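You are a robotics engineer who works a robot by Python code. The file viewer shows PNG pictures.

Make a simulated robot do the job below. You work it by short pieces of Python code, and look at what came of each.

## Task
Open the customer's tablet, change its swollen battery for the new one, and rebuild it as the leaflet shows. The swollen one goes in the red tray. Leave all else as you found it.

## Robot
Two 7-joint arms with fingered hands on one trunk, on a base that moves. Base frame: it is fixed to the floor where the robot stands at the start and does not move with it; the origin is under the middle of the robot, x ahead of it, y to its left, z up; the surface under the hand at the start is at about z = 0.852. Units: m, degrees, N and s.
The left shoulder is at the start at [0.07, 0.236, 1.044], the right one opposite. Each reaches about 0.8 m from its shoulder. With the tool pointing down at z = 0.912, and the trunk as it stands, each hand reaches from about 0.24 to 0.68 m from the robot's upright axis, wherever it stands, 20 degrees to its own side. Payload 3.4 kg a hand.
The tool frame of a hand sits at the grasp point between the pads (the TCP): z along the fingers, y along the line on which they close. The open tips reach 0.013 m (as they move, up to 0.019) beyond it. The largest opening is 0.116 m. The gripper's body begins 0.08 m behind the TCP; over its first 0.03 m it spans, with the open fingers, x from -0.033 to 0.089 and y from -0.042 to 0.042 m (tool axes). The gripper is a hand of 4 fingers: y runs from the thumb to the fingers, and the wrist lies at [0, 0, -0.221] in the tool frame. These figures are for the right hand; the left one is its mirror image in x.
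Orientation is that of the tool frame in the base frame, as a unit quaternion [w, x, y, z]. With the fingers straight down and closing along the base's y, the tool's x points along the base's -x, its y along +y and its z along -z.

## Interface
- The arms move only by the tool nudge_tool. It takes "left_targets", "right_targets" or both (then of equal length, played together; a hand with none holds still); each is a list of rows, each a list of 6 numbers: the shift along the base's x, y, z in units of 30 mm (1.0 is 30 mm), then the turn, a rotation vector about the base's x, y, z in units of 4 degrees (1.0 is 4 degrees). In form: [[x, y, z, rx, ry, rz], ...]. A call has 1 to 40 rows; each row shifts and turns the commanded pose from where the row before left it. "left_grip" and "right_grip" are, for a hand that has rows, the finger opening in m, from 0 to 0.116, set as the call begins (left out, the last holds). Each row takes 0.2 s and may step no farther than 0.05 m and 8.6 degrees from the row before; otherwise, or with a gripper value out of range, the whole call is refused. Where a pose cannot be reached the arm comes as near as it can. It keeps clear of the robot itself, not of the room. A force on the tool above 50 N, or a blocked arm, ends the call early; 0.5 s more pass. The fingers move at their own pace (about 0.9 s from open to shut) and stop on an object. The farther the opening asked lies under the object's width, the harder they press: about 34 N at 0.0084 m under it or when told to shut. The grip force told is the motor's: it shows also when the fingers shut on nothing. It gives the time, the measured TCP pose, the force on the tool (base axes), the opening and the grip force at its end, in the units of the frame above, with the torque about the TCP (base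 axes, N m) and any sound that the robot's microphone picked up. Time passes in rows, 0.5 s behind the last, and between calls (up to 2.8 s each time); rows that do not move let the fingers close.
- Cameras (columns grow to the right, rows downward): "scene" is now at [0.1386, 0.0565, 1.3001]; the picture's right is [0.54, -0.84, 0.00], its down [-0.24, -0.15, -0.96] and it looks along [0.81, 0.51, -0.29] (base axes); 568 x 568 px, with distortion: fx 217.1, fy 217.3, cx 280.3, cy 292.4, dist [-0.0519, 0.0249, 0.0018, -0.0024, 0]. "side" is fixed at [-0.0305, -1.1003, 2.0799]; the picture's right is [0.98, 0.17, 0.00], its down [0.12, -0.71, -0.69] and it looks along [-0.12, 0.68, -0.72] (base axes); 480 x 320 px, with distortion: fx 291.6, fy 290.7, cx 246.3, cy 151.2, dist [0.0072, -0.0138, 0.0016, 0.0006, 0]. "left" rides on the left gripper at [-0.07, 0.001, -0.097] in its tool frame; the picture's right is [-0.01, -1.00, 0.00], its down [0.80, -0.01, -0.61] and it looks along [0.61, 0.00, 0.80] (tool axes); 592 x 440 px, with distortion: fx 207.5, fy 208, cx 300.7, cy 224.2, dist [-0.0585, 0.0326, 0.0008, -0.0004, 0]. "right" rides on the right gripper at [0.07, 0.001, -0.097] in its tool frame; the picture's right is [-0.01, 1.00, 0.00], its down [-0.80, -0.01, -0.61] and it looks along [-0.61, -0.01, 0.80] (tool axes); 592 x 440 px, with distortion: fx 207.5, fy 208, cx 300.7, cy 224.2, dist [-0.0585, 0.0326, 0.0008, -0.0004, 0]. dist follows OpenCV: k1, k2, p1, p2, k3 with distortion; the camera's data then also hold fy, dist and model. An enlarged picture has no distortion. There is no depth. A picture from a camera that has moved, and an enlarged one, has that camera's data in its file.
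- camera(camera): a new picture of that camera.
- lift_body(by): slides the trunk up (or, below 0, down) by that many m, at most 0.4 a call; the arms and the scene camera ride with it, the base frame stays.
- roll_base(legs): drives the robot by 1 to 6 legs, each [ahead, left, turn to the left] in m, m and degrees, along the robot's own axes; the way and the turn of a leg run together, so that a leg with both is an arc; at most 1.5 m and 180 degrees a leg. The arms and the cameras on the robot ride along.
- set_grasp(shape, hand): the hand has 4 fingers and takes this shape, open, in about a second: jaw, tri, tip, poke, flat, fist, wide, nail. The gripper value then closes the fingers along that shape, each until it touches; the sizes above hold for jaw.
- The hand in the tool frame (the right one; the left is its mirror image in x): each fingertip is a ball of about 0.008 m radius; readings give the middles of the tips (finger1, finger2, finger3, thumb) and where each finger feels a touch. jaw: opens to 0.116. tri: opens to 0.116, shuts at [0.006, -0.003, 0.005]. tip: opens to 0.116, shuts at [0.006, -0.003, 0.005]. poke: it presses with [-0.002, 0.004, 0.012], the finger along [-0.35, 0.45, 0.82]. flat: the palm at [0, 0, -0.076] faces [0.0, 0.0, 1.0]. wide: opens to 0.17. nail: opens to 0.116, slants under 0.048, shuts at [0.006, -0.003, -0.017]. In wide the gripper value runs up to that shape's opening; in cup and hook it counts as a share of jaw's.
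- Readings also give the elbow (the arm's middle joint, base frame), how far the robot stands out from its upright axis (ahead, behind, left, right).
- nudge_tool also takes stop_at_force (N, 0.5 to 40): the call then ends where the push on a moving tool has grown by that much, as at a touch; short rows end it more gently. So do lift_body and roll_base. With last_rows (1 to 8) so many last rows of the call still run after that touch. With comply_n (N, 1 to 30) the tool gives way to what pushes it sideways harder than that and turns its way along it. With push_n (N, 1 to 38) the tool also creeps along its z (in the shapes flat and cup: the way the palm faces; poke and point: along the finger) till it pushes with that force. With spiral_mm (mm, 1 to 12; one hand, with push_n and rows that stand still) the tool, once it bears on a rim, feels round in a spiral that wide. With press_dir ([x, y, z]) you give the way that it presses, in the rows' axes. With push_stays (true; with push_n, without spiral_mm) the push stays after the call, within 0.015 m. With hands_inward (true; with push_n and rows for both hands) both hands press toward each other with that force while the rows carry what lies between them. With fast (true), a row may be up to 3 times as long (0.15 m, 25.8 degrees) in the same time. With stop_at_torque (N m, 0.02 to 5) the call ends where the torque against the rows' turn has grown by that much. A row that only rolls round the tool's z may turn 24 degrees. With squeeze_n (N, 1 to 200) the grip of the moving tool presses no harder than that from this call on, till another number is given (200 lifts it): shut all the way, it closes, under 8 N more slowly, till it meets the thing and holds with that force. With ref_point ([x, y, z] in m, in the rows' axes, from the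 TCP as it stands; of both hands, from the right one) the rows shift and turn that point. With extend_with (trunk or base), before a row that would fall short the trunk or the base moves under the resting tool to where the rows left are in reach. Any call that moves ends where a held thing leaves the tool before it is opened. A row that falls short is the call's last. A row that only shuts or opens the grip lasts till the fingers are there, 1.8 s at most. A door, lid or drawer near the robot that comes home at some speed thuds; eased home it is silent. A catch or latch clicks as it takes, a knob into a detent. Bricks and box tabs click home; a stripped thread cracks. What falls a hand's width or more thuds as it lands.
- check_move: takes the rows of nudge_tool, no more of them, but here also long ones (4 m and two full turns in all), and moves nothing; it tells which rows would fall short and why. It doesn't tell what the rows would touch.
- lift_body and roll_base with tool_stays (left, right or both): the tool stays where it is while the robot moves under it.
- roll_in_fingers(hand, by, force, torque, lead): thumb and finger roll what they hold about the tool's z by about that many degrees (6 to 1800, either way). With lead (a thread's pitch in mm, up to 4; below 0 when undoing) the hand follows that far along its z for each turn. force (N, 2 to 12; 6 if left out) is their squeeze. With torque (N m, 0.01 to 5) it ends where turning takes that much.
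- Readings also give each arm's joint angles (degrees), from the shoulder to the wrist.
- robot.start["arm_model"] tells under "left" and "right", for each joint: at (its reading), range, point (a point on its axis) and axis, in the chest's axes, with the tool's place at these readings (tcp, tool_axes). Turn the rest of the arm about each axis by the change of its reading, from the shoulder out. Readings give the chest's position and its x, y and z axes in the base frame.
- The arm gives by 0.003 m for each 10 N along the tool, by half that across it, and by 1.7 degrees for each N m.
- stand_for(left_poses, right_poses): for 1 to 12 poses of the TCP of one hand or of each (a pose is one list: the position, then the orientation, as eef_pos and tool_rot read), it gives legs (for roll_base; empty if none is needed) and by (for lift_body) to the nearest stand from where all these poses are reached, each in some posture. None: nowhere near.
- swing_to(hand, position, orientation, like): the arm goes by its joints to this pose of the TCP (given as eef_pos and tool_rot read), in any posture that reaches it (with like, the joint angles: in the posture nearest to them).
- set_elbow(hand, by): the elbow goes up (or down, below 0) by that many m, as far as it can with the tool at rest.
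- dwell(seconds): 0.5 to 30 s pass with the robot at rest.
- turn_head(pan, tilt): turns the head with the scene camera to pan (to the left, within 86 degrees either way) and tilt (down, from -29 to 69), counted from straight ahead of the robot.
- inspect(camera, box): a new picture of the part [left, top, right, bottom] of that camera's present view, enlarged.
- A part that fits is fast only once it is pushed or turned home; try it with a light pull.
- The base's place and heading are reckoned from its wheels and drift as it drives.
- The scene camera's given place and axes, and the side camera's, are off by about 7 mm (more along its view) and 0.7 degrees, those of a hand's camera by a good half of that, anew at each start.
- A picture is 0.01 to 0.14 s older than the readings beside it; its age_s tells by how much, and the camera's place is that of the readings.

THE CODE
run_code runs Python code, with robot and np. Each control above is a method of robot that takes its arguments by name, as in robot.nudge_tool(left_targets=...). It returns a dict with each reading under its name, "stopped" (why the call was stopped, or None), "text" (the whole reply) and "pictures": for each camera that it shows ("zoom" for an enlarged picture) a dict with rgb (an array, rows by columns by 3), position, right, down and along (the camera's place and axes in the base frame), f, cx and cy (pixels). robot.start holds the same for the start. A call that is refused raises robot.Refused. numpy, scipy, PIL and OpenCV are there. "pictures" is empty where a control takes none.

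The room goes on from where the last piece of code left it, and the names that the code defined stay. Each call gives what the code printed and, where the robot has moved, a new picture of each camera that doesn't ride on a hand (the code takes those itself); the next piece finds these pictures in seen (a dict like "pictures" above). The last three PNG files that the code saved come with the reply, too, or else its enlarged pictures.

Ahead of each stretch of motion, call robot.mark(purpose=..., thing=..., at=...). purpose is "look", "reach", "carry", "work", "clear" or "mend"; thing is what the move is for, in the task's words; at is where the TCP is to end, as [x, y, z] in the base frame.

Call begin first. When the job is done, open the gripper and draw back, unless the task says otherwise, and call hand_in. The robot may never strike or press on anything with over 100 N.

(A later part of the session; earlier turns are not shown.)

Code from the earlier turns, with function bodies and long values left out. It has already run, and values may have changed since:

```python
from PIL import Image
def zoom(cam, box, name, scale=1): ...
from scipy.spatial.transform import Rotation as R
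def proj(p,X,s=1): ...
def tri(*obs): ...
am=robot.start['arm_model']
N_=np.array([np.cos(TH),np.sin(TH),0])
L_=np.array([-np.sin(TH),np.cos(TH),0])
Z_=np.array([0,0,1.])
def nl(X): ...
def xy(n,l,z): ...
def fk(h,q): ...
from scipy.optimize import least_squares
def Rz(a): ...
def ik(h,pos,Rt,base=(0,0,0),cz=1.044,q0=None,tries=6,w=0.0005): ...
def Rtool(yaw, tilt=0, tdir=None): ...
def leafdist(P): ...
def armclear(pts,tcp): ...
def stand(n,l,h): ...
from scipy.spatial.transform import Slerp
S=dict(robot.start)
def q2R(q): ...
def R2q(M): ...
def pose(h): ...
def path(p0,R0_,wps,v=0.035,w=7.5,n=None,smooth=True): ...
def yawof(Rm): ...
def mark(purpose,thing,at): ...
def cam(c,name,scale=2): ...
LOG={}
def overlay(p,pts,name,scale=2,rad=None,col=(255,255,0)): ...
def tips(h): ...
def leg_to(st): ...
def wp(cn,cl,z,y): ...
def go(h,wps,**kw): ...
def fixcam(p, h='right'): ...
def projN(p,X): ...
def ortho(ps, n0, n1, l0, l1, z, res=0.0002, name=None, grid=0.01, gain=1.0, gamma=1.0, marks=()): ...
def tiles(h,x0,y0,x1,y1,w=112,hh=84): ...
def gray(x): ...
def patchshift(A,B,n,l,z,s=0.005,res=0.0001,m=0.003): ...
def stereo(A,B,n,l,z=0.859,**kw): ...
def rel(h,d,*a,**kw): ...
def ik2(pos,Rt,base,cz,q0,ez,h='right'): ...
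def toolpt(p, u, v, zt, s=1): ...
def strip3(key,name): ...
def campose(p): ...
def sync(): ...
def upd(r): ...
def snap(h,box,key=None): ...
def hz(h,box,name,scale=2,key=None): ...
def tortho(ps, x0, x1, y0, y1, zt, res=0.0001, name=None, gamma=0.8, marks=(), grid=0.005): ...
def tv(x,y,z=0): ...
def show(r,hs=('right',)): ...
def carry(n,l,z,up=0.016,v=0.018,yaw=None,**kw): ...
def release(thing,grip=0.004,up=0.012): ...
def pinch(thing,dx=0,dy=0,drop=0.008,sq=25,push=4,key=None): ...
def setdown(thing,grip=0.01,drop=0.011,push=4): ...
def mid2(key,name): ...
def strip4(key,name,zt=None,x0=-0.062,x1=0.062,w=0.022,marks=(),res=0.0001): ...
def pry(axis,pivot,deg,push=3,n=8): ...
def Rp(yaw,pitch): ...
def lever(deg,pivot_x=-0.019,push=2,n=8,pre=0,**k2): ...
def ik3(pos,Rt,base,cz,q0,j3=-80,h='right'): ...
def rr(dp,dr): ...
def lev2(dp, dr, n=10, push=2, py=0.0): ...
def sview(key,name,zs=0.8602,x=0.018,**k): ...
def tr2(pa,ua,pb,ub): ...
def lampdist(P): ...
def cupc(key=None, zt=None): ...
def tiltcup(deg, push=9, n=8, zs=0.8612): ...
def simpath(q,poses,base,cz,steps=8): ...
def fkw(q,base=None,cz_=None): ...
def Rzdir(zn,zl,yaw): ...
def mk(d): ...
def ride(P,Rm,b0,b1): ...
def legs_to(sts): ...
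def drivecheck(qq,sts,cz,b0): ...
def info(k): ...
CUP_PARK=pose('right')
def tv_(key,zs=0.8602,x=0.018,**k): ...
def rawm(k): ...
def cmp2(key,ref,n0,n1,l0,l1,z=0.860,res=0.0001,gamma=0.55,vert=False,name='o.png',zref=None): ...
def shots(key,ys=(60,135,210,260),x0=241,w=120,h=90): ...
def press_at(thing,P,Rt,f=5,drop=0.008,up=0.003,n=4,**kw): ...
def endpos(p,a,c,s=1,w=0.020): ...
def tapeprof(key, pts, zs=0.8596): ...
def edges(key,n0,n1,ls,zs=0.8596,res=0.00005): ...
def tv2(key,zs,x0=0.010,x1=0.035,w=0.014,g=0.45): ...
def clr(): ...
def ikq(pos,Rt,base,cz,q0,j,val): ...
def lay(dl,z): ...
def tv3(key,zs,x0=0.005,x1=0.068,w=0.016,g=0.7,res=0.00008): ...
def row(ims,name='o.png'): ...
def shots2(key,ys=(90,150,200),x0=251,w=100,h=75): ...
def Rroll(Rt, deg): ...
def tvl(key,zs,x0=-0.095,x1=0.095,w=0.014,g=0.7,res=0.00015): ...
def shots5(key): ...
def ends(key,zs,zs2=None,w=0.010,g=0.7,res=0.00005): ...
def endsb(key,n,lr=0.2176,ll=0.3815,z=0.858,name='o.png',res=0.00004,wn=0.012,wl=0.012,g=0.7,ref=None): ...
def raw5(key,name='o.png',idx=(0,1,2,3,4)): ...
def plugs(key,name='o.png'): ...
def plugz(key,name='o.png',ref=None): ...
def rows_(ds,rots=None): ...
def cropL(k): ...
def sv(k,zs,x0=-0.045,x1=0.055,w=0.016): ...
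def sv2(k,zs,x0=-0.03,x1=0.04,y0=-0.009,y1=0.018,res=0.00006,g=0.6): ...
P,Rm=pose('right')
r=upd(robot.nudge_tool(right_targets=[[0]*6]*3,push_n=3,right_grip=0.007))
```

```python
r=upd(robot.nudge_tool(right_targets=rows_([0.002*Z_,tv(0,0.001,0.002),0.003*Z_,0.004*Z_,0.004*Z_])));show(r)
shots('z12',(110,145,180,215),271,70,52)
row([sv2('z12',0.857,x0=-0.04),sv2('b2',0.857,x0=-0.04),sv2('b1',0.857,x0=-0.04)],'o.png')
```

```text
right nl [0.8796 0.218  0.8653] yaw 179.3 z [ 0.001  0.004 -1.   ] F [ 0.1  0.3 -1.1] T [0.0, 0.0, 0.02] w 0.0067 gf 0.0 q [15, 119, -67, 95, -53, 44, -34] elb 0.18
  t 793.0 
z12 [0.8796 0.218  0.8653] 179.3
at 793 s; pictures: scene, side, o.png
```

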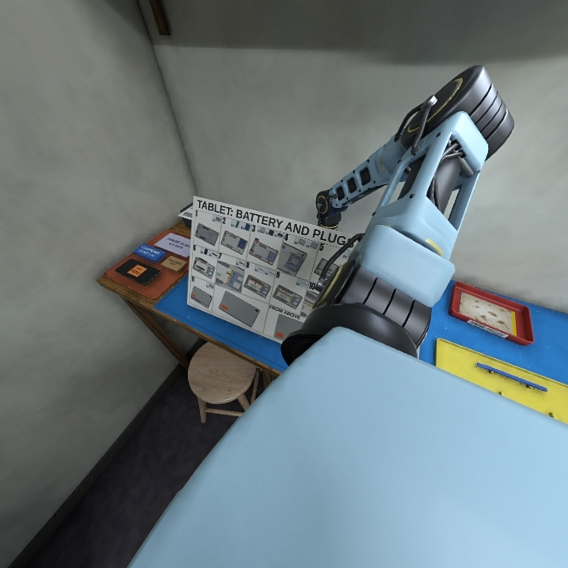

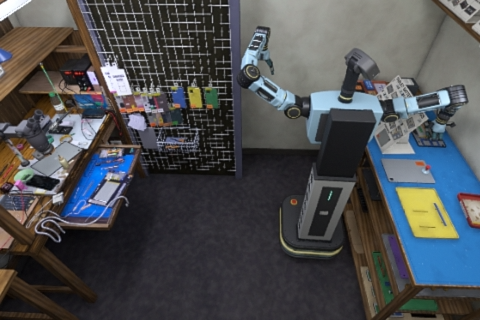

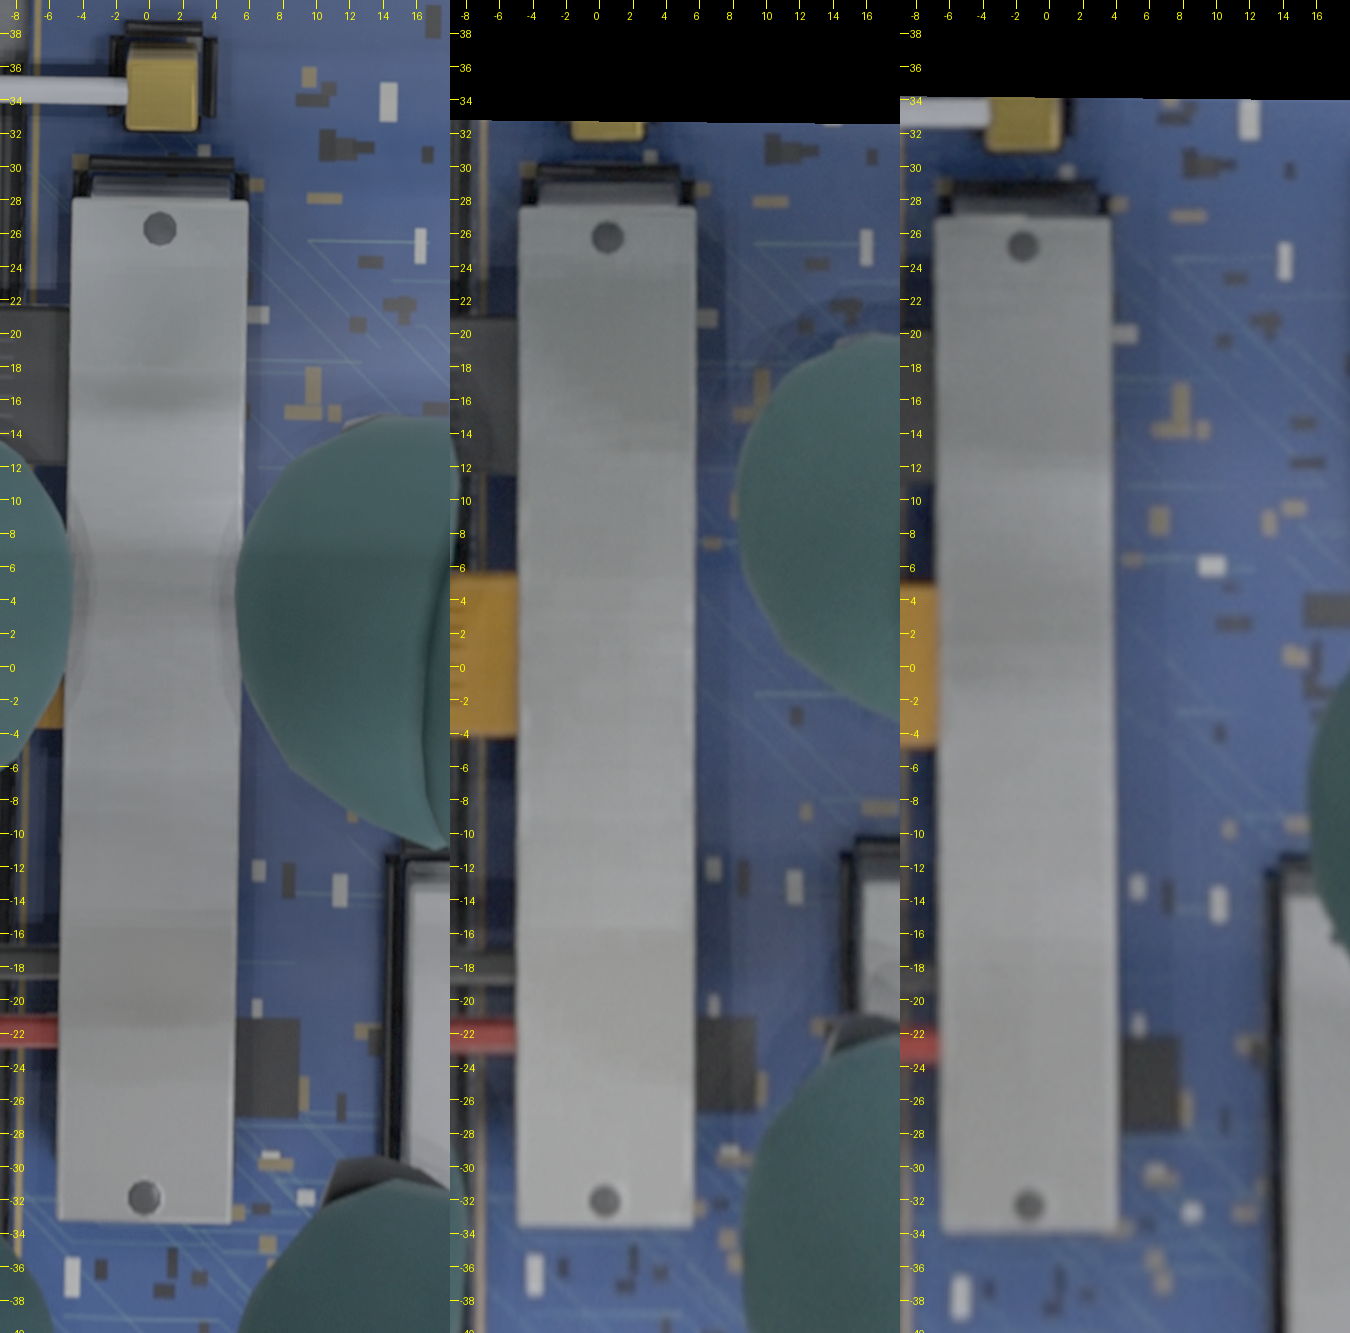

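```python
for k in ['cup1','cup2','cup3','cup4','h1','h2','cup5','h3','c1','c2','cup6','o1','o1z','t0','cup7','cup8','cup9','cup10','cup11','cup12','cup13']: info(k)
print(CUP_PARK);print(np.array(am['right']['range']))
p=cam('right','o.png',2)
```

```text
cup1 1 (440, 592, 3) (array([ 0.7078, -0.2076,  0.9544]), np.float64(181.13))
cup2 1 (444, 592, 3) (array([ 0.6913, -0.2091,  0.9108]), np.float64(180.32))
cup3 1 (444, 592, 3) (array([ 0.677 , -0.208 ,  0.8803]), np.float64(179.85))
cup4 1 (444, 592, 3) (array([ 0.8009, -0.0613,  0.9593]), np.float64(179.8))
h1 1 (440, 592, 3) (array([ 0.8012, -0.0563,  0.96  ]), np.float64(180.49))
h2 1 (440, 592, 3) (array([0.856 , 0.2685, 0.9247]), np.float64(179.98))
cup5 1 (444, 592, 3) (array([0.854 , 0.2711, 0.884 ]), np.float64(179.89))
h3 1 (440, 592, 3) (array([0.8539, 0.2704, 0.8886]), np.float64(179.97))
c1 1 (440, 592, 3) (array([ 0.6534, -0.016 ,  0.9006]), np.float64(91.34))
c2 1 (440, 592, 3) (array([ 0.6547, -0.0179,  0.8812]), np.float64(91.34))
cup6 1 (444, 592, 3) (array([ 0.6547, -0.0179,  0.8812]), np.float64(91.34))
o1 1 (440, 592, 3) (array([0.8758, 0.2567, 0.9605]), np.float64(178.61))
o1z 1 (444, 592, 3) (array([0.8758, 0.2567, 0.9605]), np.float64(178.61))
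t0 12 (444, 592, 3) (array([0.8758, 0.2567, 0.9605]), np.float64(178.61))
cup7 1 (444, 592, 3) (array([ 0.7159, -0.0345,  0.9017]), np.float64(179.98))
cup8 1 (444, 592, 3) (array([ 0.6377, -0.036 ,  0.8836]), np.float64(180.06))
cup9 1 (444, 592, 3) (array([ 0.6372, -0.0351,  0.8814]), np.float64(180.04))
cup10 1 (444, 592, 3) (array([ 0.6366, -0.0388,  0.8808]), np.float64(179.91))
cup11 1 (444, 592, 3) (array([ 0.6435, -0.0397,  0.894 ]), np.float64(180.36))
cup12 1 (444, 592, 3) (array([ 0.6363, -0.0453,  0.883 ]), np.float64(179.67))
cup13 1 (444, 592, 3) (array([ 0.6359, -0.0463,  0.89  ]), np.float64(179.52))
(array([0.7296, 0.0814, 0.8803]), array([[ 0.9865,  0.164 ,  0.0011],
       [ 0.164 , -0.9865, -0.0002],
       [ 0.001 ,  0.0004, -1.    ]]))
[[ -66.  170.]
 [ -23.  147.]
 [-147.  147.]
 [   2.  144.]
 [-164.  164.]
 [-115.  115.]
 [-172.  172.]]
at 793 s; pictures: o.png
```

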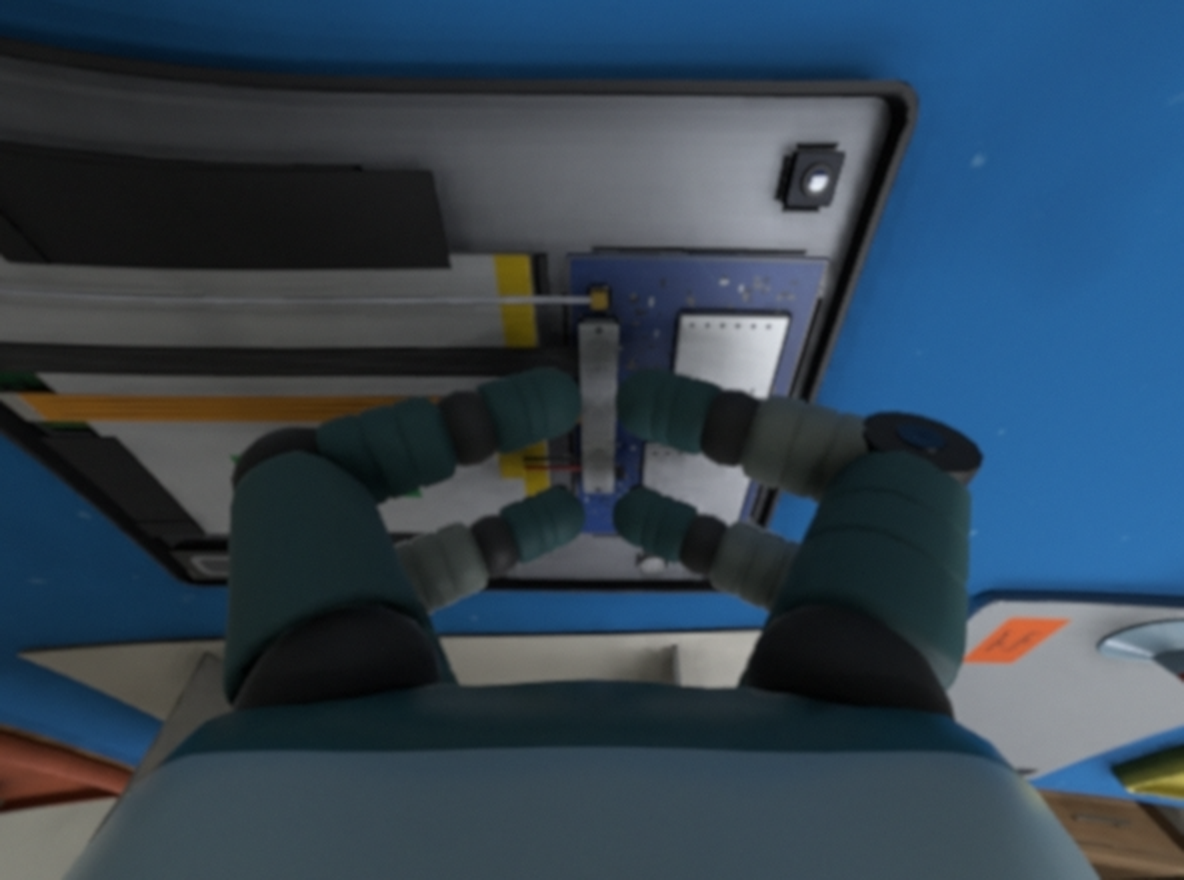

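```python
def simq(q,poses,base,cz,steps=5):
    B=Rz(base[2]);rg=np.array(am['right']['range']);lo=rg[:,0]+1;hi=rg[:,1]-1
    p0,R0_,_=fk('right',q);p0=B@p0+[base[0],base[1],cz];R0_=B@R0_;q=np.array(q,float)
    worst=0;cl=9;lam=9;jump=0;mar=999;qs=[]
    for P1,R1 in poses:
        sl=Slerp([0,1],R.from_matrix([R0_,R1]))
        n=max(2,int(max(np.linalg.norm(P1-p0)/0.025,np.degrees(R.from_matrix(R1@R0_.T).magnitude())/10)))
        for s in np.linspace(0,1,n+1)[1:]:
            P=p0+(P1-p0)*s;Rm=sl(s).as_matrix();pl=B.T@(P-[base[0],base[1],cz]);Rl=B.T@Rm;ref=q.copy()
            def f(x):
                p,Rr,_=fk('right',x);return np.r_[(p-pl)*10,R.from_matrix(Rr@Rl.T).as_rotvec()*2,(x-ref)*2e-4]
            s_=least_squares(f,np.clip(q,lo+.01,hi-.01),bounds=(lo,hi),max_nfev=12);q=s_.x;worst=max(worst,np.linalg.norm(s_.fun[:6]))
            jump=max(jump,np.abs(q-ref).max());mar=min(mar,(q-lo).min(),(hi-q).min())
            pts=(B@fk('right',q)[2].T).T+[base[0],base[1],cz];cl=min(cl,armclear(pts,P));lam=min(lam,lampdist(pts[3]))
        qs.append(q.round(0));p0,R0_=P1,R1
    return dict(err=round(worst,3),clr=round(cl,3),lamp=round(lam,3),jump=round(jump),mar=round(mar)),qs
b=S['robot x, y, heading'];q0=S['right_joint angles'];print(b,nl(np.array([b[0],b[1],0])))
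import time;t0=time.time()
for cz in (1.277,1.33):
  for th in (91,135,180):
    ps=[wp(0.85,0.12,0.94,180),wp(0.752,-0.04,0.93,180),wp(0.752,-0.04,0.88,180),wp(0.752,-0.04,0.895,180),wp(0.657,-0.035,0.893,th),wp(0.657,-0.035,0.88,th),wp(0.657,-0.035,0.91,th),wp(0.84,-0.03,0.91,th+20),wp(0.876,0.15,0.91,th+87),wp(0.877,0.275,0.884,th+87)]
    res,qs=simq(q0,ps,b,cz);print(cz,th,res,qs[2],qs[5],qs[-1],round(time.time()-t0))
```

```text
[0.2387, 0.0537, 97.1] [0.2443 0.0136 0.    ]
1.277 91 {'err': np.float64(0.001), 'clr': np.float64(0.086), 'lamp': np.float64(0.102), 'jump': 8, 'mar': 0} [  29.  130. -126.  124.  -55.   -0.  -59.] [  28.  128. -128.  138.   -9.  -16.  -17.] [-10. 105. -42.  87. -64.  41. -20.] 3
1.277 135 {'err': np.float64(0.041), 'clr': np.float64(0.086), 'lamp': np.float64(0.103), 'jump': 8, 'mar': 0} [  29.  130. -126.  124.  -55.   -0.  -59.] [  21.  124. -126.  140.  -27.  -20.  -41.] [ 27. 101. -71.  87. -74.  48. -62.] 5
1.277 180 {'err': np.float64(0.02), 'clr': np.float64(0.086), 'lamp': np.float64(0.103), 'jump': 9, 'mar': 0} [  29.  130. -126.  124.  -55.   -0.  -59.] [  12.  120. -123.  139.  -42.  -25.  -69.] [  47.  100.  -88.   84.  -77.   51. -110.] 9
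1.33 91 {'err': np.float64(0.0), 'clr': np.float64(0.086), 'lamp': np.float64(0.077), 'jump': 7, 'mar': 8} [  30.  115. -130.  116.  -58.   -8.  -51.] [  39.  116. -137.  130.  -14.  -20.   -9.] [ 13.  92. -59.  80. -77.  45. -17.] 12
1.33 135 {'err': np.float64(0.0), 'clr': np.float64(0.086), 'lamp': np.float64(0.077), 'jump': 11, 'mar': 7} [  30.  115. -130.  116.  -58.   -8.  -51.] [  26.  110. -130.  131.  -28.  -26.  -34.] [ 37.  93. -85.  80. -76.  44. -63.] 15
1.33 180 {'err': np.float64(0.0), 'clr': np.float64(0.086), 'lamp': np.float64(0.077), 'jump': 10, 'mar': 7} [  30.  115. -130.  116.  -58.   -8.  -51.] [  15.  106. -124.  131.  -38.  -30.  -68.] [  58.   93. -105.   77.  -74.   45. -112.] 19
at 793 s; pictures: none, as the robot has not moved
```

```python
cz=S['chest position'][2];by=1.33-cz;P,Rm=pose('right')
e=np.array(S['right_elbow']);print(by,lampdist(e+by*Z_),nl(e+by*Z_))
assert lampdist(e+by*Z_)>0.073
mark('reach','suction cup',CUP_PARK[0])
r=upd(robot.lift_body(by=float(by)));show(r)
LOG['F1']=[snap('right',[x,y,x+120,y+90]) for y in (70,140,210) for x in (60,160,260,360)]
ortho(LOG['F1'],0.785,0.97,0.14,0.41,0.858,0.0003,'tmp.bmp',gamma=0.7);a=Image.open('tmp.bmp').copy()
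ortho(LOG['t0'],0.781,0.966,0.137,0.407,0.858,0.0003,'tmp.bmp',gamma=0.7);c=Image.open('tmp.bmp').copy()
W=Image.new('RGB',(a.width,a.height*2));W.paste(a,(0,0));W.paste(c,(0,a.height));W.save('o.png')
r=upd(robot.set_grasp(shape='tri',hand='right'));show(r);print(S['chest position'])
```

```text
0.15160000000000018 0.07949007920093815 [0.7312 0.0442 1.4404]
right nl [0.8789 0.2177 1.0153] yaw 179.4 z [-0.004  0.007 -1.   ] F [ 0.3 -0.   0.6] T [0.0, -0.02, -0.01] w 0.0067 gf 0.2 q [15, 119, -67, 95, -53, 44, -34] elb 0.32
  t 795.2 
right nl [0.8794 0.2172 1.0157] yaw 179.3 z [-0.     0.003 -1.   ] F [ 0.2  0.3 -1. ] T [-0.02, 0.01, 0.0] w 0.1149 gf 0.0 q [15, 120, -67, 95, -53, 44, -34] elb 0.32
  t 796.1 
[0.2374, 0.056, 1.3289]
at 796 s; pictures: scene, side, o.png
```

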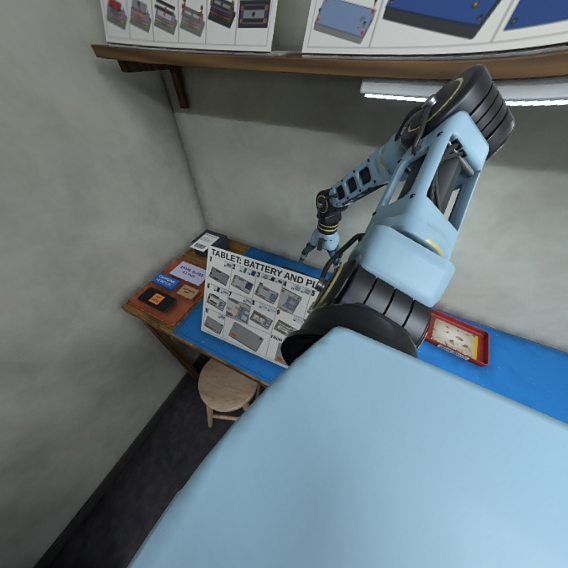

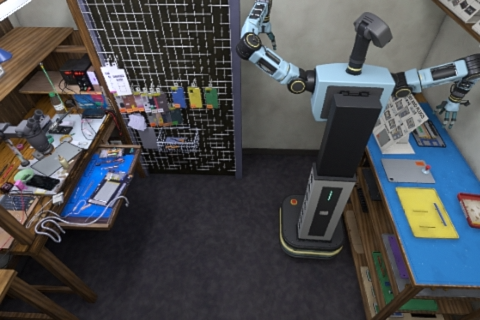

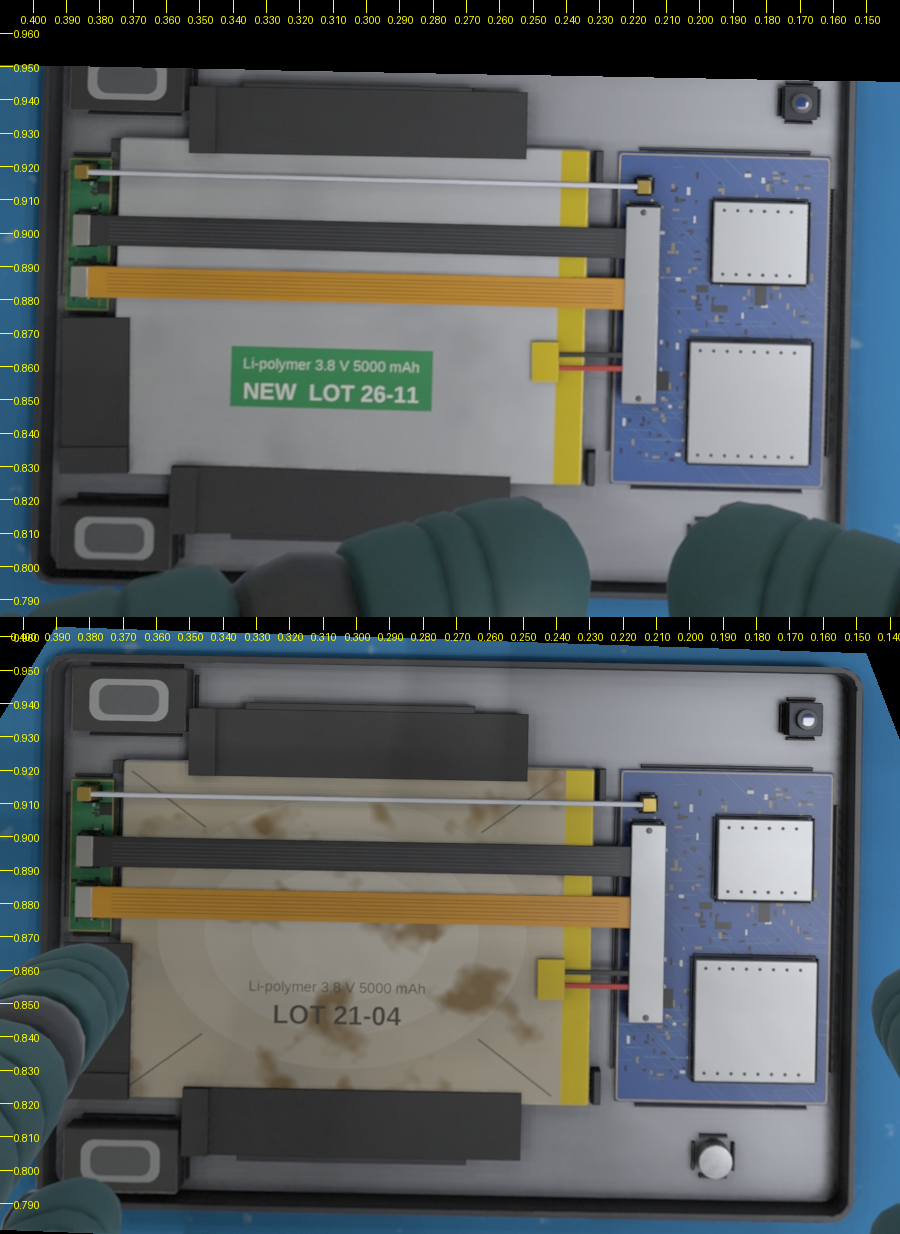

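```python
row([Image.fromarray(LOG[k]['rgb'] if not isinstance(LOG[k],list) else LOG[k][0]['rgb']) for k in ('cup7','cup8','cup9')],'o.png')
wps=[(xy(0.85,0.10,0.975),Rtool(180)),wp(0.765,-0.03,0.94,180),wp(0.752,-0.04,0.912,180)]
rows=path(*pose('right'),wps);c=robot.check_move(right_targets=rows);print(c['text'])
b=S['robot x, y, heading'];cz=S['chest position'][2];q=S['right_joint angles']
print(simq(q,wps+[wp(0.752,-0.04,0.88,180)],b,cz))
ps=[snap('right',[x,y,x+120,y+90]) for y in (150,220) for x in (380,470)]
ortho(ps,0.52,0.80,-0.14,0.07,0.861,0.0003,'o2.png',gamma=0.8,marks=[(0.752,-0.04),(0.657,-0.035)])
```

```text
every row is in reach
right fingertips at the last pose, as now bent (base frame): [[0.759, 0.021, 0.907], [0.722, 0.015, 0.907], [0.7, 0.142, 0.907], [0.737, 0.148, 0.907]]
({'err': np.float64(0.0), 'clr': np.float64(0.102), 'lamp': np.float64(0.078), 'jump': 6, 'mar': 15}, [array([ 22., 126., -92., 107., -50.,  28., -47.]), array([  29.,  131., -123.,  123.,  -56.,    4.,  -57.]), array([  29.,  124., -127.,  121.,  -55.,   -3.,  -57.]), array([  32.,  116., -131.,  116.,  -54.,   -7.,  -56.])])
at 796 s; pictures: scene, side, o.png, o2.png
```

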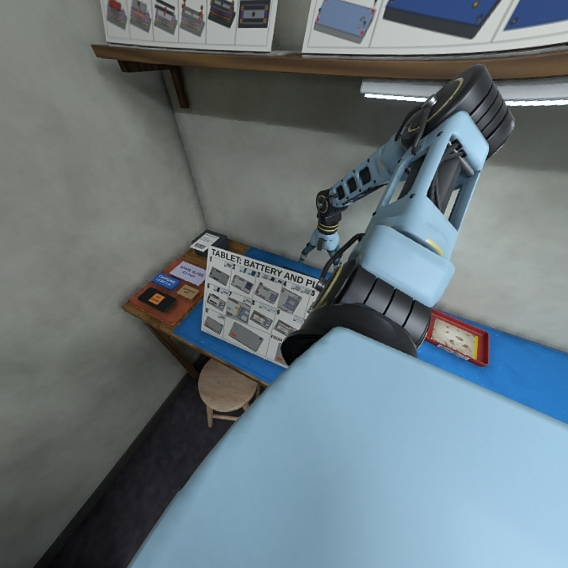

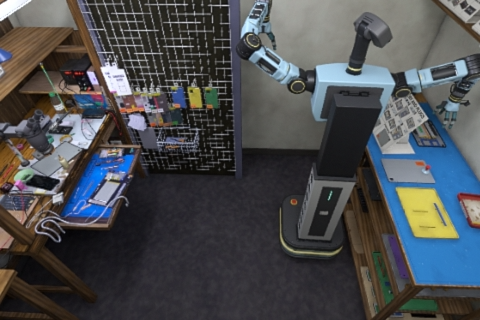

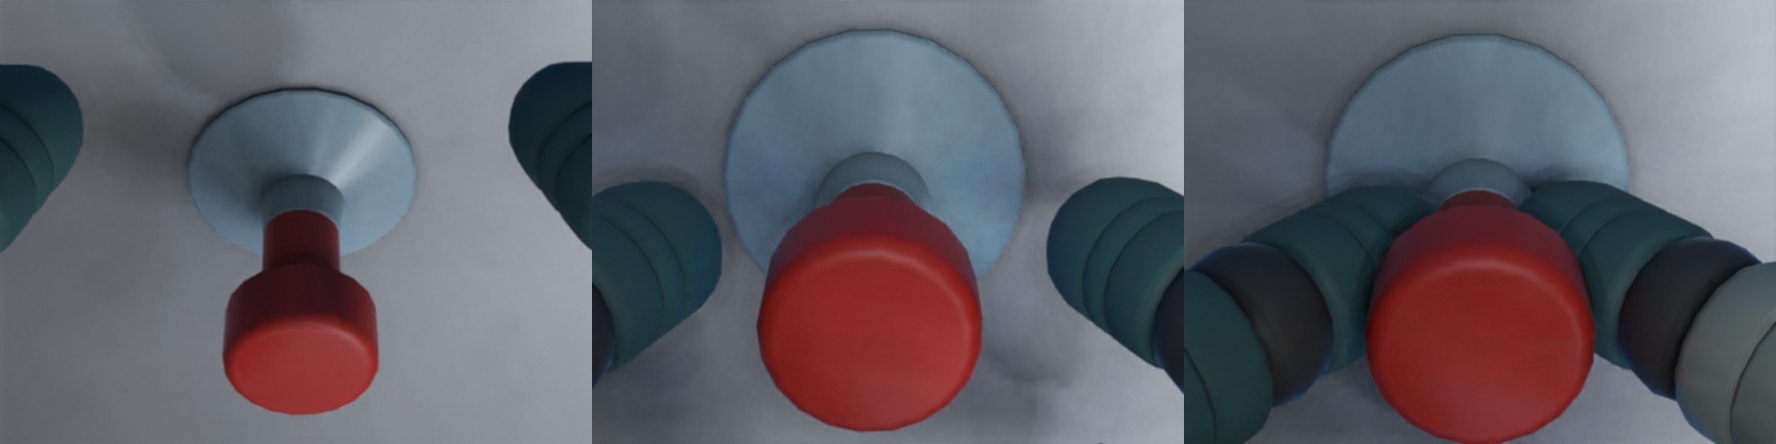

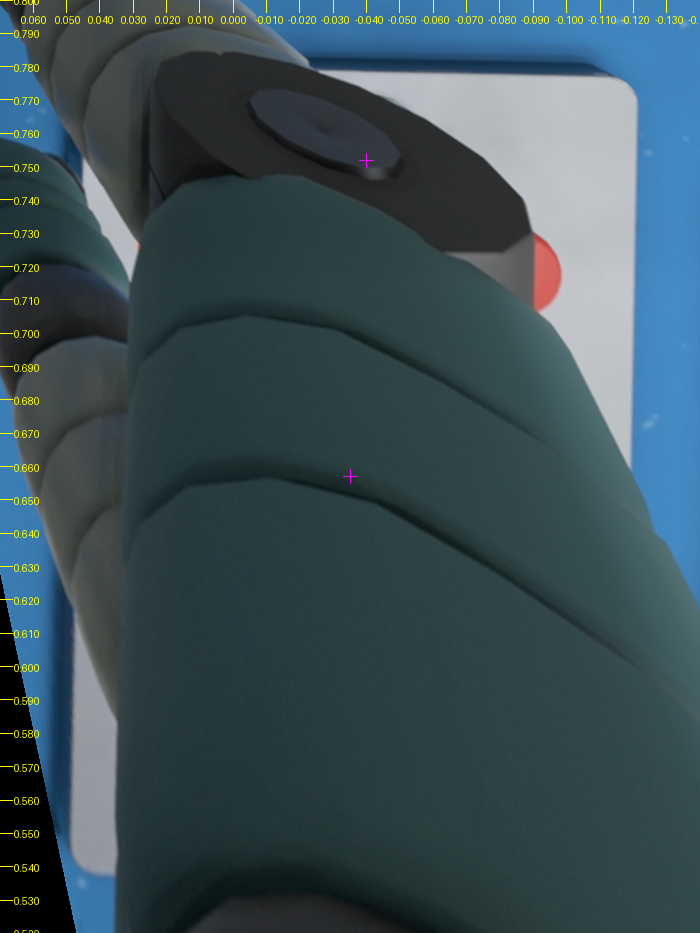

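```python
wps=[(xy(0.85,0.10,0.975),Rtool(180)),wp(0.758,-0.036,0.942,180),wp(0.752,-0.04,0.915,180)]
r=go('right',wps,grip=0.05,hold=1);print(clr(),lampdist(np.array(S['right_elbow'])))
LOG['C1']=[snap('right',[x,y,x+120,y+90]) for y in (90,160,230,290) for x in (60,150,241,330,420)]
ortho(LOG['C1'],0.52,0.80,-0.14,0.07,0.861,0.0003,'o.png',gamma=0.8,marks=[(0.752,-0.04),(0.657,-0.035)])
p=zoom('scene',[190,230,350,380],'o2.png') if 'zoom' in globals() else None
```

```text
right nl [ 0.7322 -0.0381  0.9151] yaw 180.3 z [-0.001  0.001 -1.   ] F [ 0.2 -0.3 -0.6] T [-0.06, -0.03, -0.03] w 0.0495 gf 0.1 q [31, 125, -128, 121, -54, -1, -59] elb 0.34
  t 798.9 
0.131 0.09641309669986328
at 799 s; pictures: scene, side, o.png, o2.png
```

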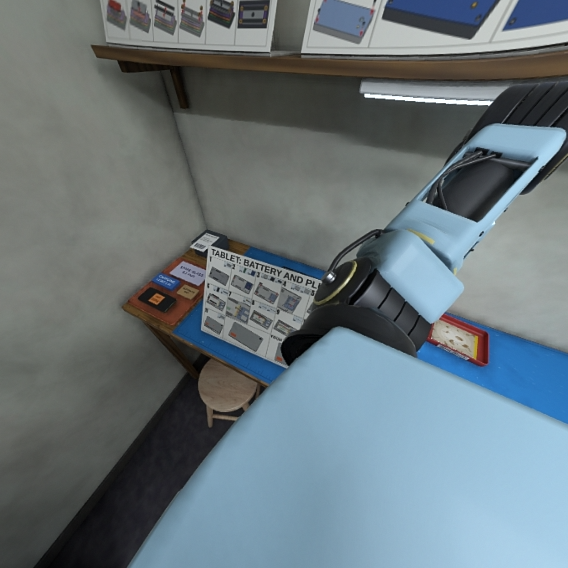

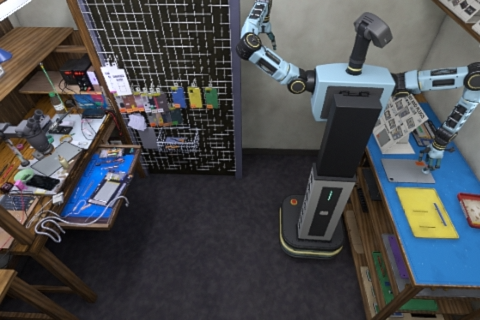

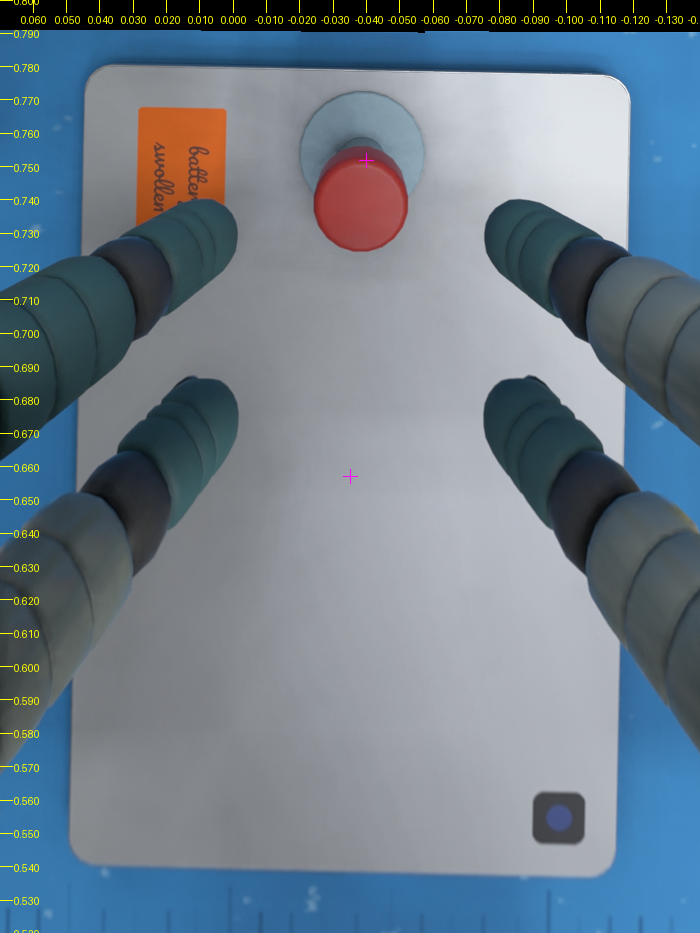

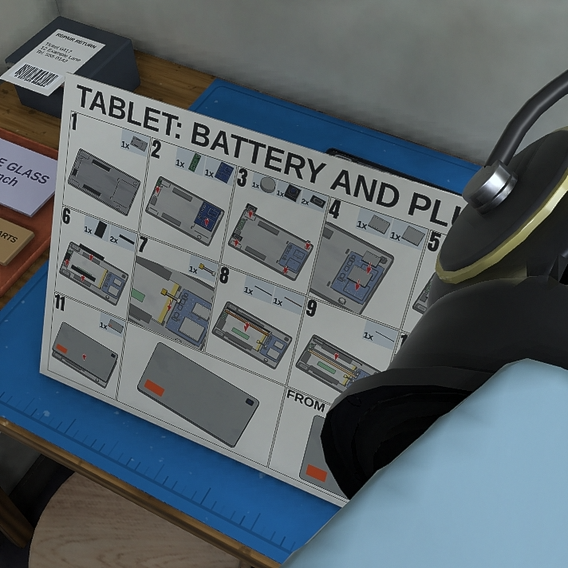

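```python
P,Rm=pose('right')
r=go('right',[(P+0.002*N_-0.0003*L_+(0.8808-P[2])*Z_,Rtool(180))],v=0.011)
a=snap('right',[241,130,361,220],'C2');
r=upd(robot.nudge_tool(right_targets=[[0]*6]*2,right_grip=0.0,squeeze_n=25));show(r);print(S['right_fingertips'])
c=snap('right',[241,130,361,220],'C3')
row([Image.fromarray(a['rgb']),Image.fromarray(c['rgb'])],'o.png')
```

```text
right nl [ 0.7342 -0.0408  0.8799] yaw 180.2 z [-0.001 -0.    -1.   ] F [-0.5 -0.5  0.2] T [0.02, 0.0, -0.03] w 0.0495 gf 0.1 q [35, 117, -133, 115, -53, -4, -58] elb 0.31
  t 800.2 
right nl [ 0.7342 -0.0406  0.8806] yaw 179.8 z [ 0.    -0.001 -1.   ] F [-0.  -0.6 -0.5] T [0.01, 0.0, 0.01] w 0.0098 gf 25.2 q [35, 117, -133, 115, -53, -5, -57] elb 0.31
  t 802.7 right_mean force: [-0.12, 0.06, 0.09] | right_touch: [[0.0188, 0.0084, 0.0033], -, -, [0.0187, -0.0025, 0.004]]
[[0.0187, 0.0136, 0.004], [-0.0196, 0.0069, 0.0012], [-0.0189, -0.0027, 0.0006], [0.0191, -0.0078, 0.003]]
at 803 s; pictures: scene, side, o.png
```

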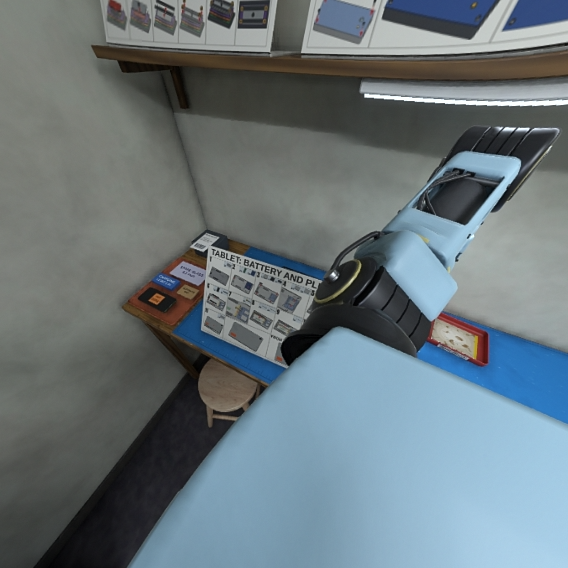

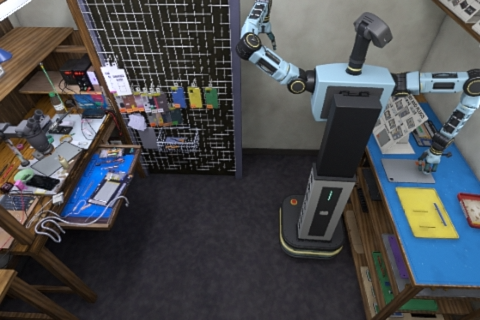

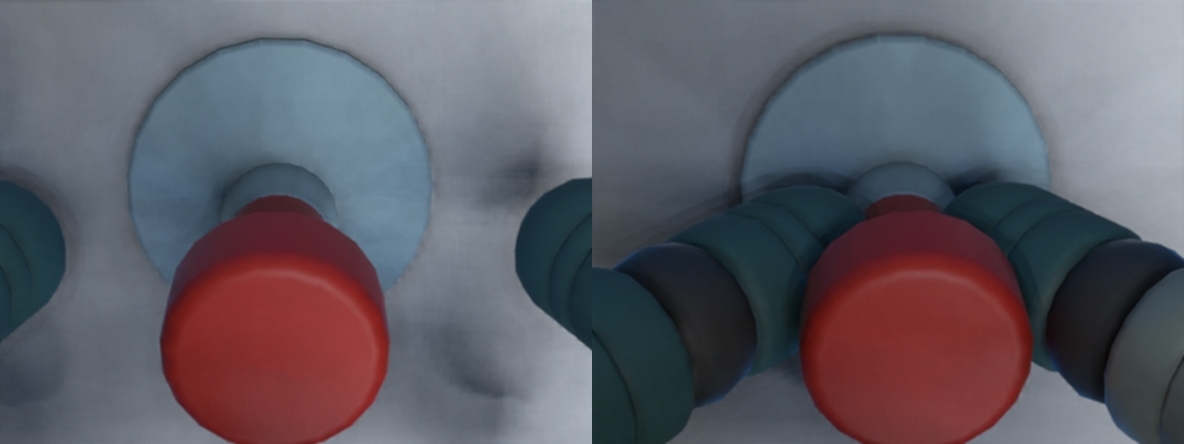

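```python
def wq(cn,cl,z,y,off=(0.019,0.003)):
    Rt=Rtool(y);return (xy(cn,cl,z)-Rt@np.array([off[0],off[1],0]),Rt)
P,Rm=pose('right');b=S['robot x, y, heading'];cz=S['chest position'][2];q=S['right_joint angles']
for th in (91,105,120):
    A=[(P+0.014*Z_,Rm),wq(0.659,-0.035,0.893,th),wq(0.659,-0.035,0.881,th)]
    B=[wq(0.659,-0.035,0.905,th),wq(0.84,-0.02,0.905,th+20),wq(0.872,0.10,0.905,th+80),wq(0.877,0.275,0.90,th+89.5),wq(0.877,0.275,0.884,th+89.5)]
    print(th,simq(q,A+B,b,cz))
    rows=path(P,Rm,A+B,v=0.045,w=8.4,smooth=False);print(len(rows));print(robot.check_move(right_targets=rows)['text'])
```

```text
91 ({'err': np.float64(0.0), 'clr': np.float64(0.099), 'lamp': np.float64(0.084), 'jump': 8, 'mar': 8}, [array([  31.,  120., -129.,  118.,  -53.,   -5.,  -58.]), array([  38.,  121., -135.,  131.,   -8.,  -18.,  -17.]), array([  41.,  118., -138.,  129.,   -9.,  -19.,  -16.]), array([  35.,  123., -132.,  133.,   -7.,  -17.,  -18.]), array([  24.,  117., -114.,  101.,  -10.,   13.,  -24.]), array([ 11., 113., -88.,  98., -41.,  19., -43.]), array([  4.,  95., -50.,  82., -75.,  45., -20.]), array([  4.,  91., -50.,  79., -77.,  45., -20.])])
27
every row is in reach
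right fingertips at the last pose, as now bent (base frame): [[0.822, 0.406, 0.881], [0.784, 0.406, 0.884], [0.782, 0.416, 0.884], [0.818, 0.427, 0.882]]
105 ({'err': np.float64(0.0), 'clr': np.float64(0.099), 'lamp': np.float64(0.085), 'jump': 7, 'mar': 9}, [array([  31.,  120., -129.,  118.,  -53.,   -5.,  -58.]), array([  35.,  119., -133.,  132.,  -14.,  -19.,  -24.]), array([  38.,  116., -136.,  130.,  -14.,  -20.,  -23.]), array([  32.,  122., -131.,  134.,  -13.,  -18.,  -25.]), array([  27.,  118., -116.,  102.,  -16.,   13.,  -33.]), array([ 16., 113., -92.,  98., -46.,  20., -54.]), array([ 13.,  95., -60.,  82., -76.,  45., -34.]), array([ 13.,  92., -60.,  80., -77.,  45., -34.])])
26
every row is in reach
right fingertips at the last pose, as now bent (base frame): [[0.824, 0.407, 0.88], [0.787, 0.397, 0.883], [0.783, 0.406, 0.883], [0.816, 0.426, 0.881]]
120 ({'err': np.float64(0.0), 'clr': np.float64(0.101), 'lamp': np.float64(0.085), 'jump': 9, 'mar': 8}, [array([  31.,  120., -129.,  118.,  -53.,   -5.,  -58.]), array([  31.,  117., -132.,  133.,  -19.,  -21.,  -32.]), array([  34.,  114., -134.,  131.,  -20.,  -22.,  -30.]), array([  29.,  120., -130.,  135.,  -19.,  -20.,  -33.]), array([  30.,  119., -118.,  103.,  -23.,   13.,  -43.]), array([ 23., 113., -97.,  98., -51.,  21., -66.]), array([ 23.,  95., -69.,  83., -76.,  45., -49.]), array([ 22.,  93., -70.,  80., -76.,  44., -49.])])
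24
every row is in reach
right fingertips at the last pose, as now bent (base frame): [[0.827, 0.408, 0.88], [0.793, 0.389, 0.883], [0.787, 0.396, 0.883], [0.813, 0.424, 0.881]]
at 803 s; pictures: scene, side
```

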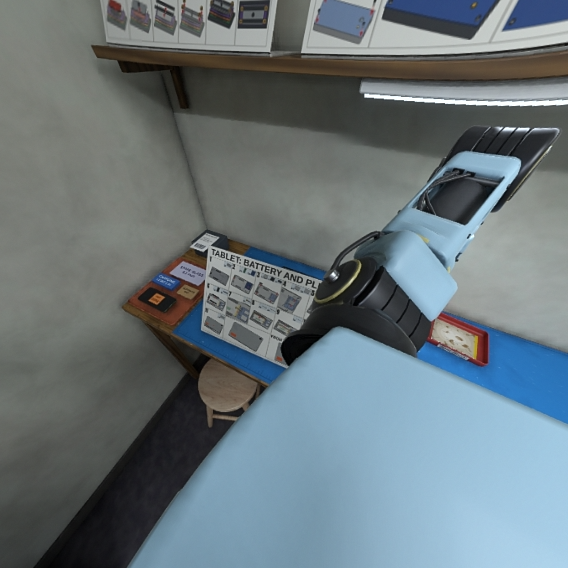

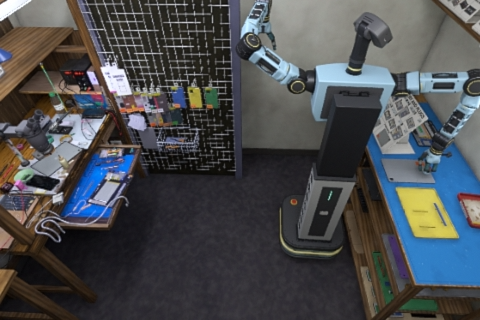

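```python
mark('carry','suction cup',wq(0.659,-0.035,0.881,88.8)[0])
r=rel('right',[0,0,0.010],3,hold=2)
F=nl(np.array(S['right_mean force']));print(F)
assert F[2]>-0.7
r=go('right',[wq(0.745,-0.04,0.894,174),wq(0.659,-0.0352,0.892,88.8)],hold=1);print(clr(),lampdist(np.array(S['right_elbow'])))
LOG['C4']=[snap('right',[x,y,x+120,y+90]) for y in (10,90,160,230,290) for x in (20,110,200,290,380,470)]
ortho(LOG['C4'],0.52,0.80,-0.14,0.07,0.861,0.0003,'o.png',gamma=0.8,marks=[(0.659,-0.0352)])
c=snap('right',[241,130,361,220],'C5');Image.fromarray(c['rgb']).save('o2.png')
```

```text
right nl [ 0.7344 -0.0404  0.8907] yaw 179.8 z [-0. -0. -1.] F [0.1 0.7 0.6] T [0.04, -0.03, -0.01] w 0.0098 gf 25.5 q [34, 120, -131, 116, -53, -3, -58] elb 0.31
  t 803.8 right_mean force: [0.5, 0.19, 0.37] | right_touch: [[0.0184, 0.0094, 0.0024], -, -, [0.0183, -0.0025, 0.0024]]
[0.5245 0.1049 0.37  ]
right nl [ 0.6626 -0.0169  0.8907] yaw 88.8 z [ 0.001 -0.002 -1.   ] F [-0.   0.3  0.4] T [-0.02, 0.01, 0.05] w 0.01 gf 24.7 q [37, 120, -134, 130, -8, -17, -13] elb 0.31
  t 807.1 right_touch: [[0.0187, 0.0072, 0.0021], -, -, [0.0191, -0.0036, 0.0031]]
0.105 0.0977331727547711
at 807 s; pictures: scene, side, o.png, o2.png
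```

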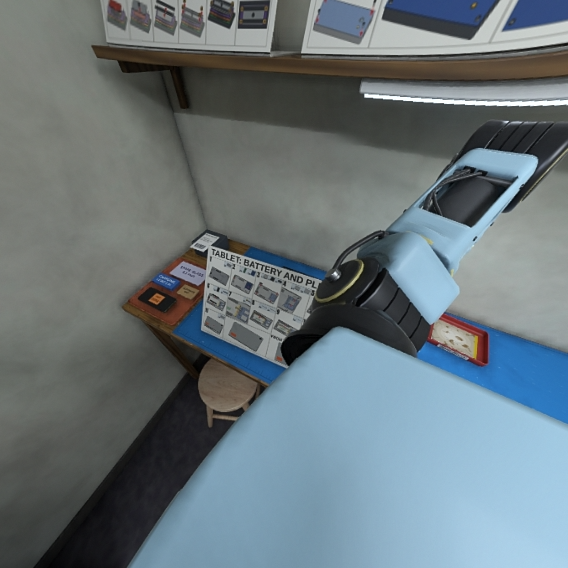

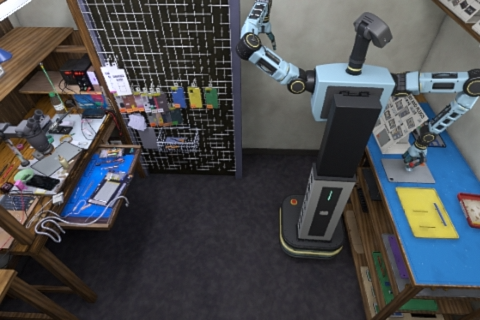

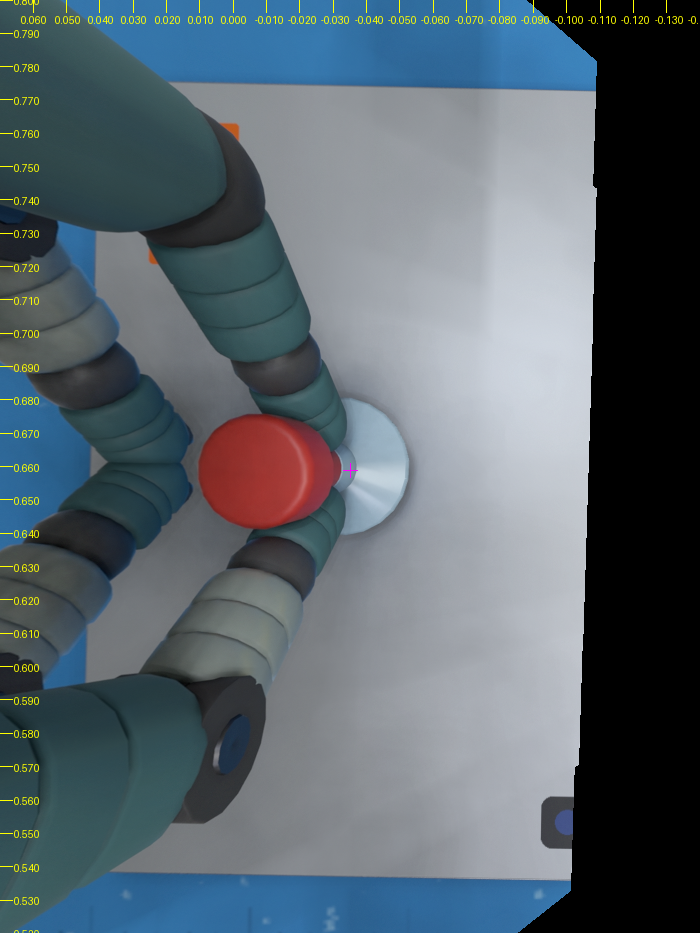

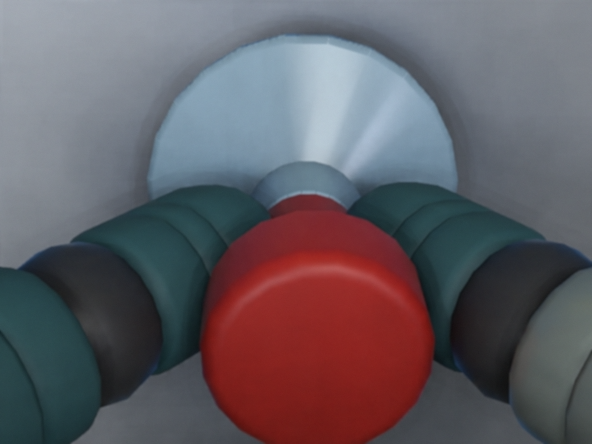

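```python
P,Rm=pose('right')
mark('work','suction cup on the cover',P-0.004*N_-0.010*Z_)
r=rel('right',-0.004*N_-0.001*L_-0.006*Z_,2)
r=rel('right',[0,0,-0.009],5,stop_at_force=2)
r=upd(robot.nudge_tool(right_targets=[[0]*6]*5,push_n=8));show(r)
LOG['C6']=[snap('right',[x,y,x+120,y+90]) for y in (10,90,160,230,290) for x in (20,110,200,290,380,470)]
PC6=pose('right')
mark('carry','cover',xy(0.858,0.275,0.886))
r=rel('right',[0,0,0.02],5,hold=3)
LOG['C7']=[snap('right',[x,y,x+120,y+90]) for y in (10,90,160,230,290) for x in (20,110,200,290,380,470)]
zt=0.0205
a=tortho(LOG['C6'],-0.08,0.09,-0.135,0.135,zt,0.0003,None,gamma=0.8,grid=0.01);c=tortho(LOG['C7'],-0.08,0.09,-0.135,0.135,zt,0.0003,None,gamma=0.8,grid=0.01)
W=Image.new('RGB',(a.width,a.height*2));W.paste(a,(0,0));W.paste(c,(0,a.height));W.save('o.png')
```

```text
right nl [ 0.6587 -0.0175  0.8865] yaw 88.7 z [ 0.003 -0.003 -1.   ] F [ 0.4  0.  -0.3] T [0.01, -0.01, 0.02] w 0.01 gf 24.8 q [39, 119, -137, 130, -9, -18, -13] elb 0.31
  t 807.8 right_touch: [[0.0191, 0.0074, 0.0032], -, -, [0.0192, -0.0042, 0.0022]]
right nl [ 0.6584 -0.0178  0.8794] yaw 88.8 z [ 0.001 -0.004 -1.   ] F [ 0.4 -0.9  0.6] T [-0.03, 0.02, -0.01] w 0.01 gf 25.6 q [41, 117, -138, 128, -10, -18, -12] elb 0.30
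  t 809.6 right_touch: [[0.0188, 0.0078, 0.0026], -, -, [0.0187, -0.0041, 0.0038]] | stopped in row 5 (right hand): the force on the tool changed by as much as was asked
right nl [ 0.6574 -0.0166  0.8791] yaw 88.7 z [ 0.002 -0.007 -1.   ] F [1.  1.5 7.9] T [-0.17, 0.02, -0.01] w 0.01 gf 24.5 q [41, 117, -139, 128, -10, -19, -12] elb 0.30
  t 810.9 right_mean force: [-0.29, 1.32, 5.74] | right_touch: [[0.0197, 0.0082, 0.0038], -, -, [0.0194, -0.0041, 0.0027]]
right nl [ 0.6586 -0.0183  0.897 ] yaw 88.8 z [ 0.001 -0.005 -1.   ] F [ 0.9  0.7 -0.5] T [0.01, -0.02, 0.0] w 0.01 gf 24.8 q [37, 121, -135, 131, -9, -17, -13] elb 0.32
  t 812.5 right_mean force: [-0.11, 0.33, -0.84] | right_touch: [[0.0192, 0.0081, 0.0033], -, -, [0.0192, -0.0036, 0.0033]]
at 813 s; pictures: scene, side, o.png
```

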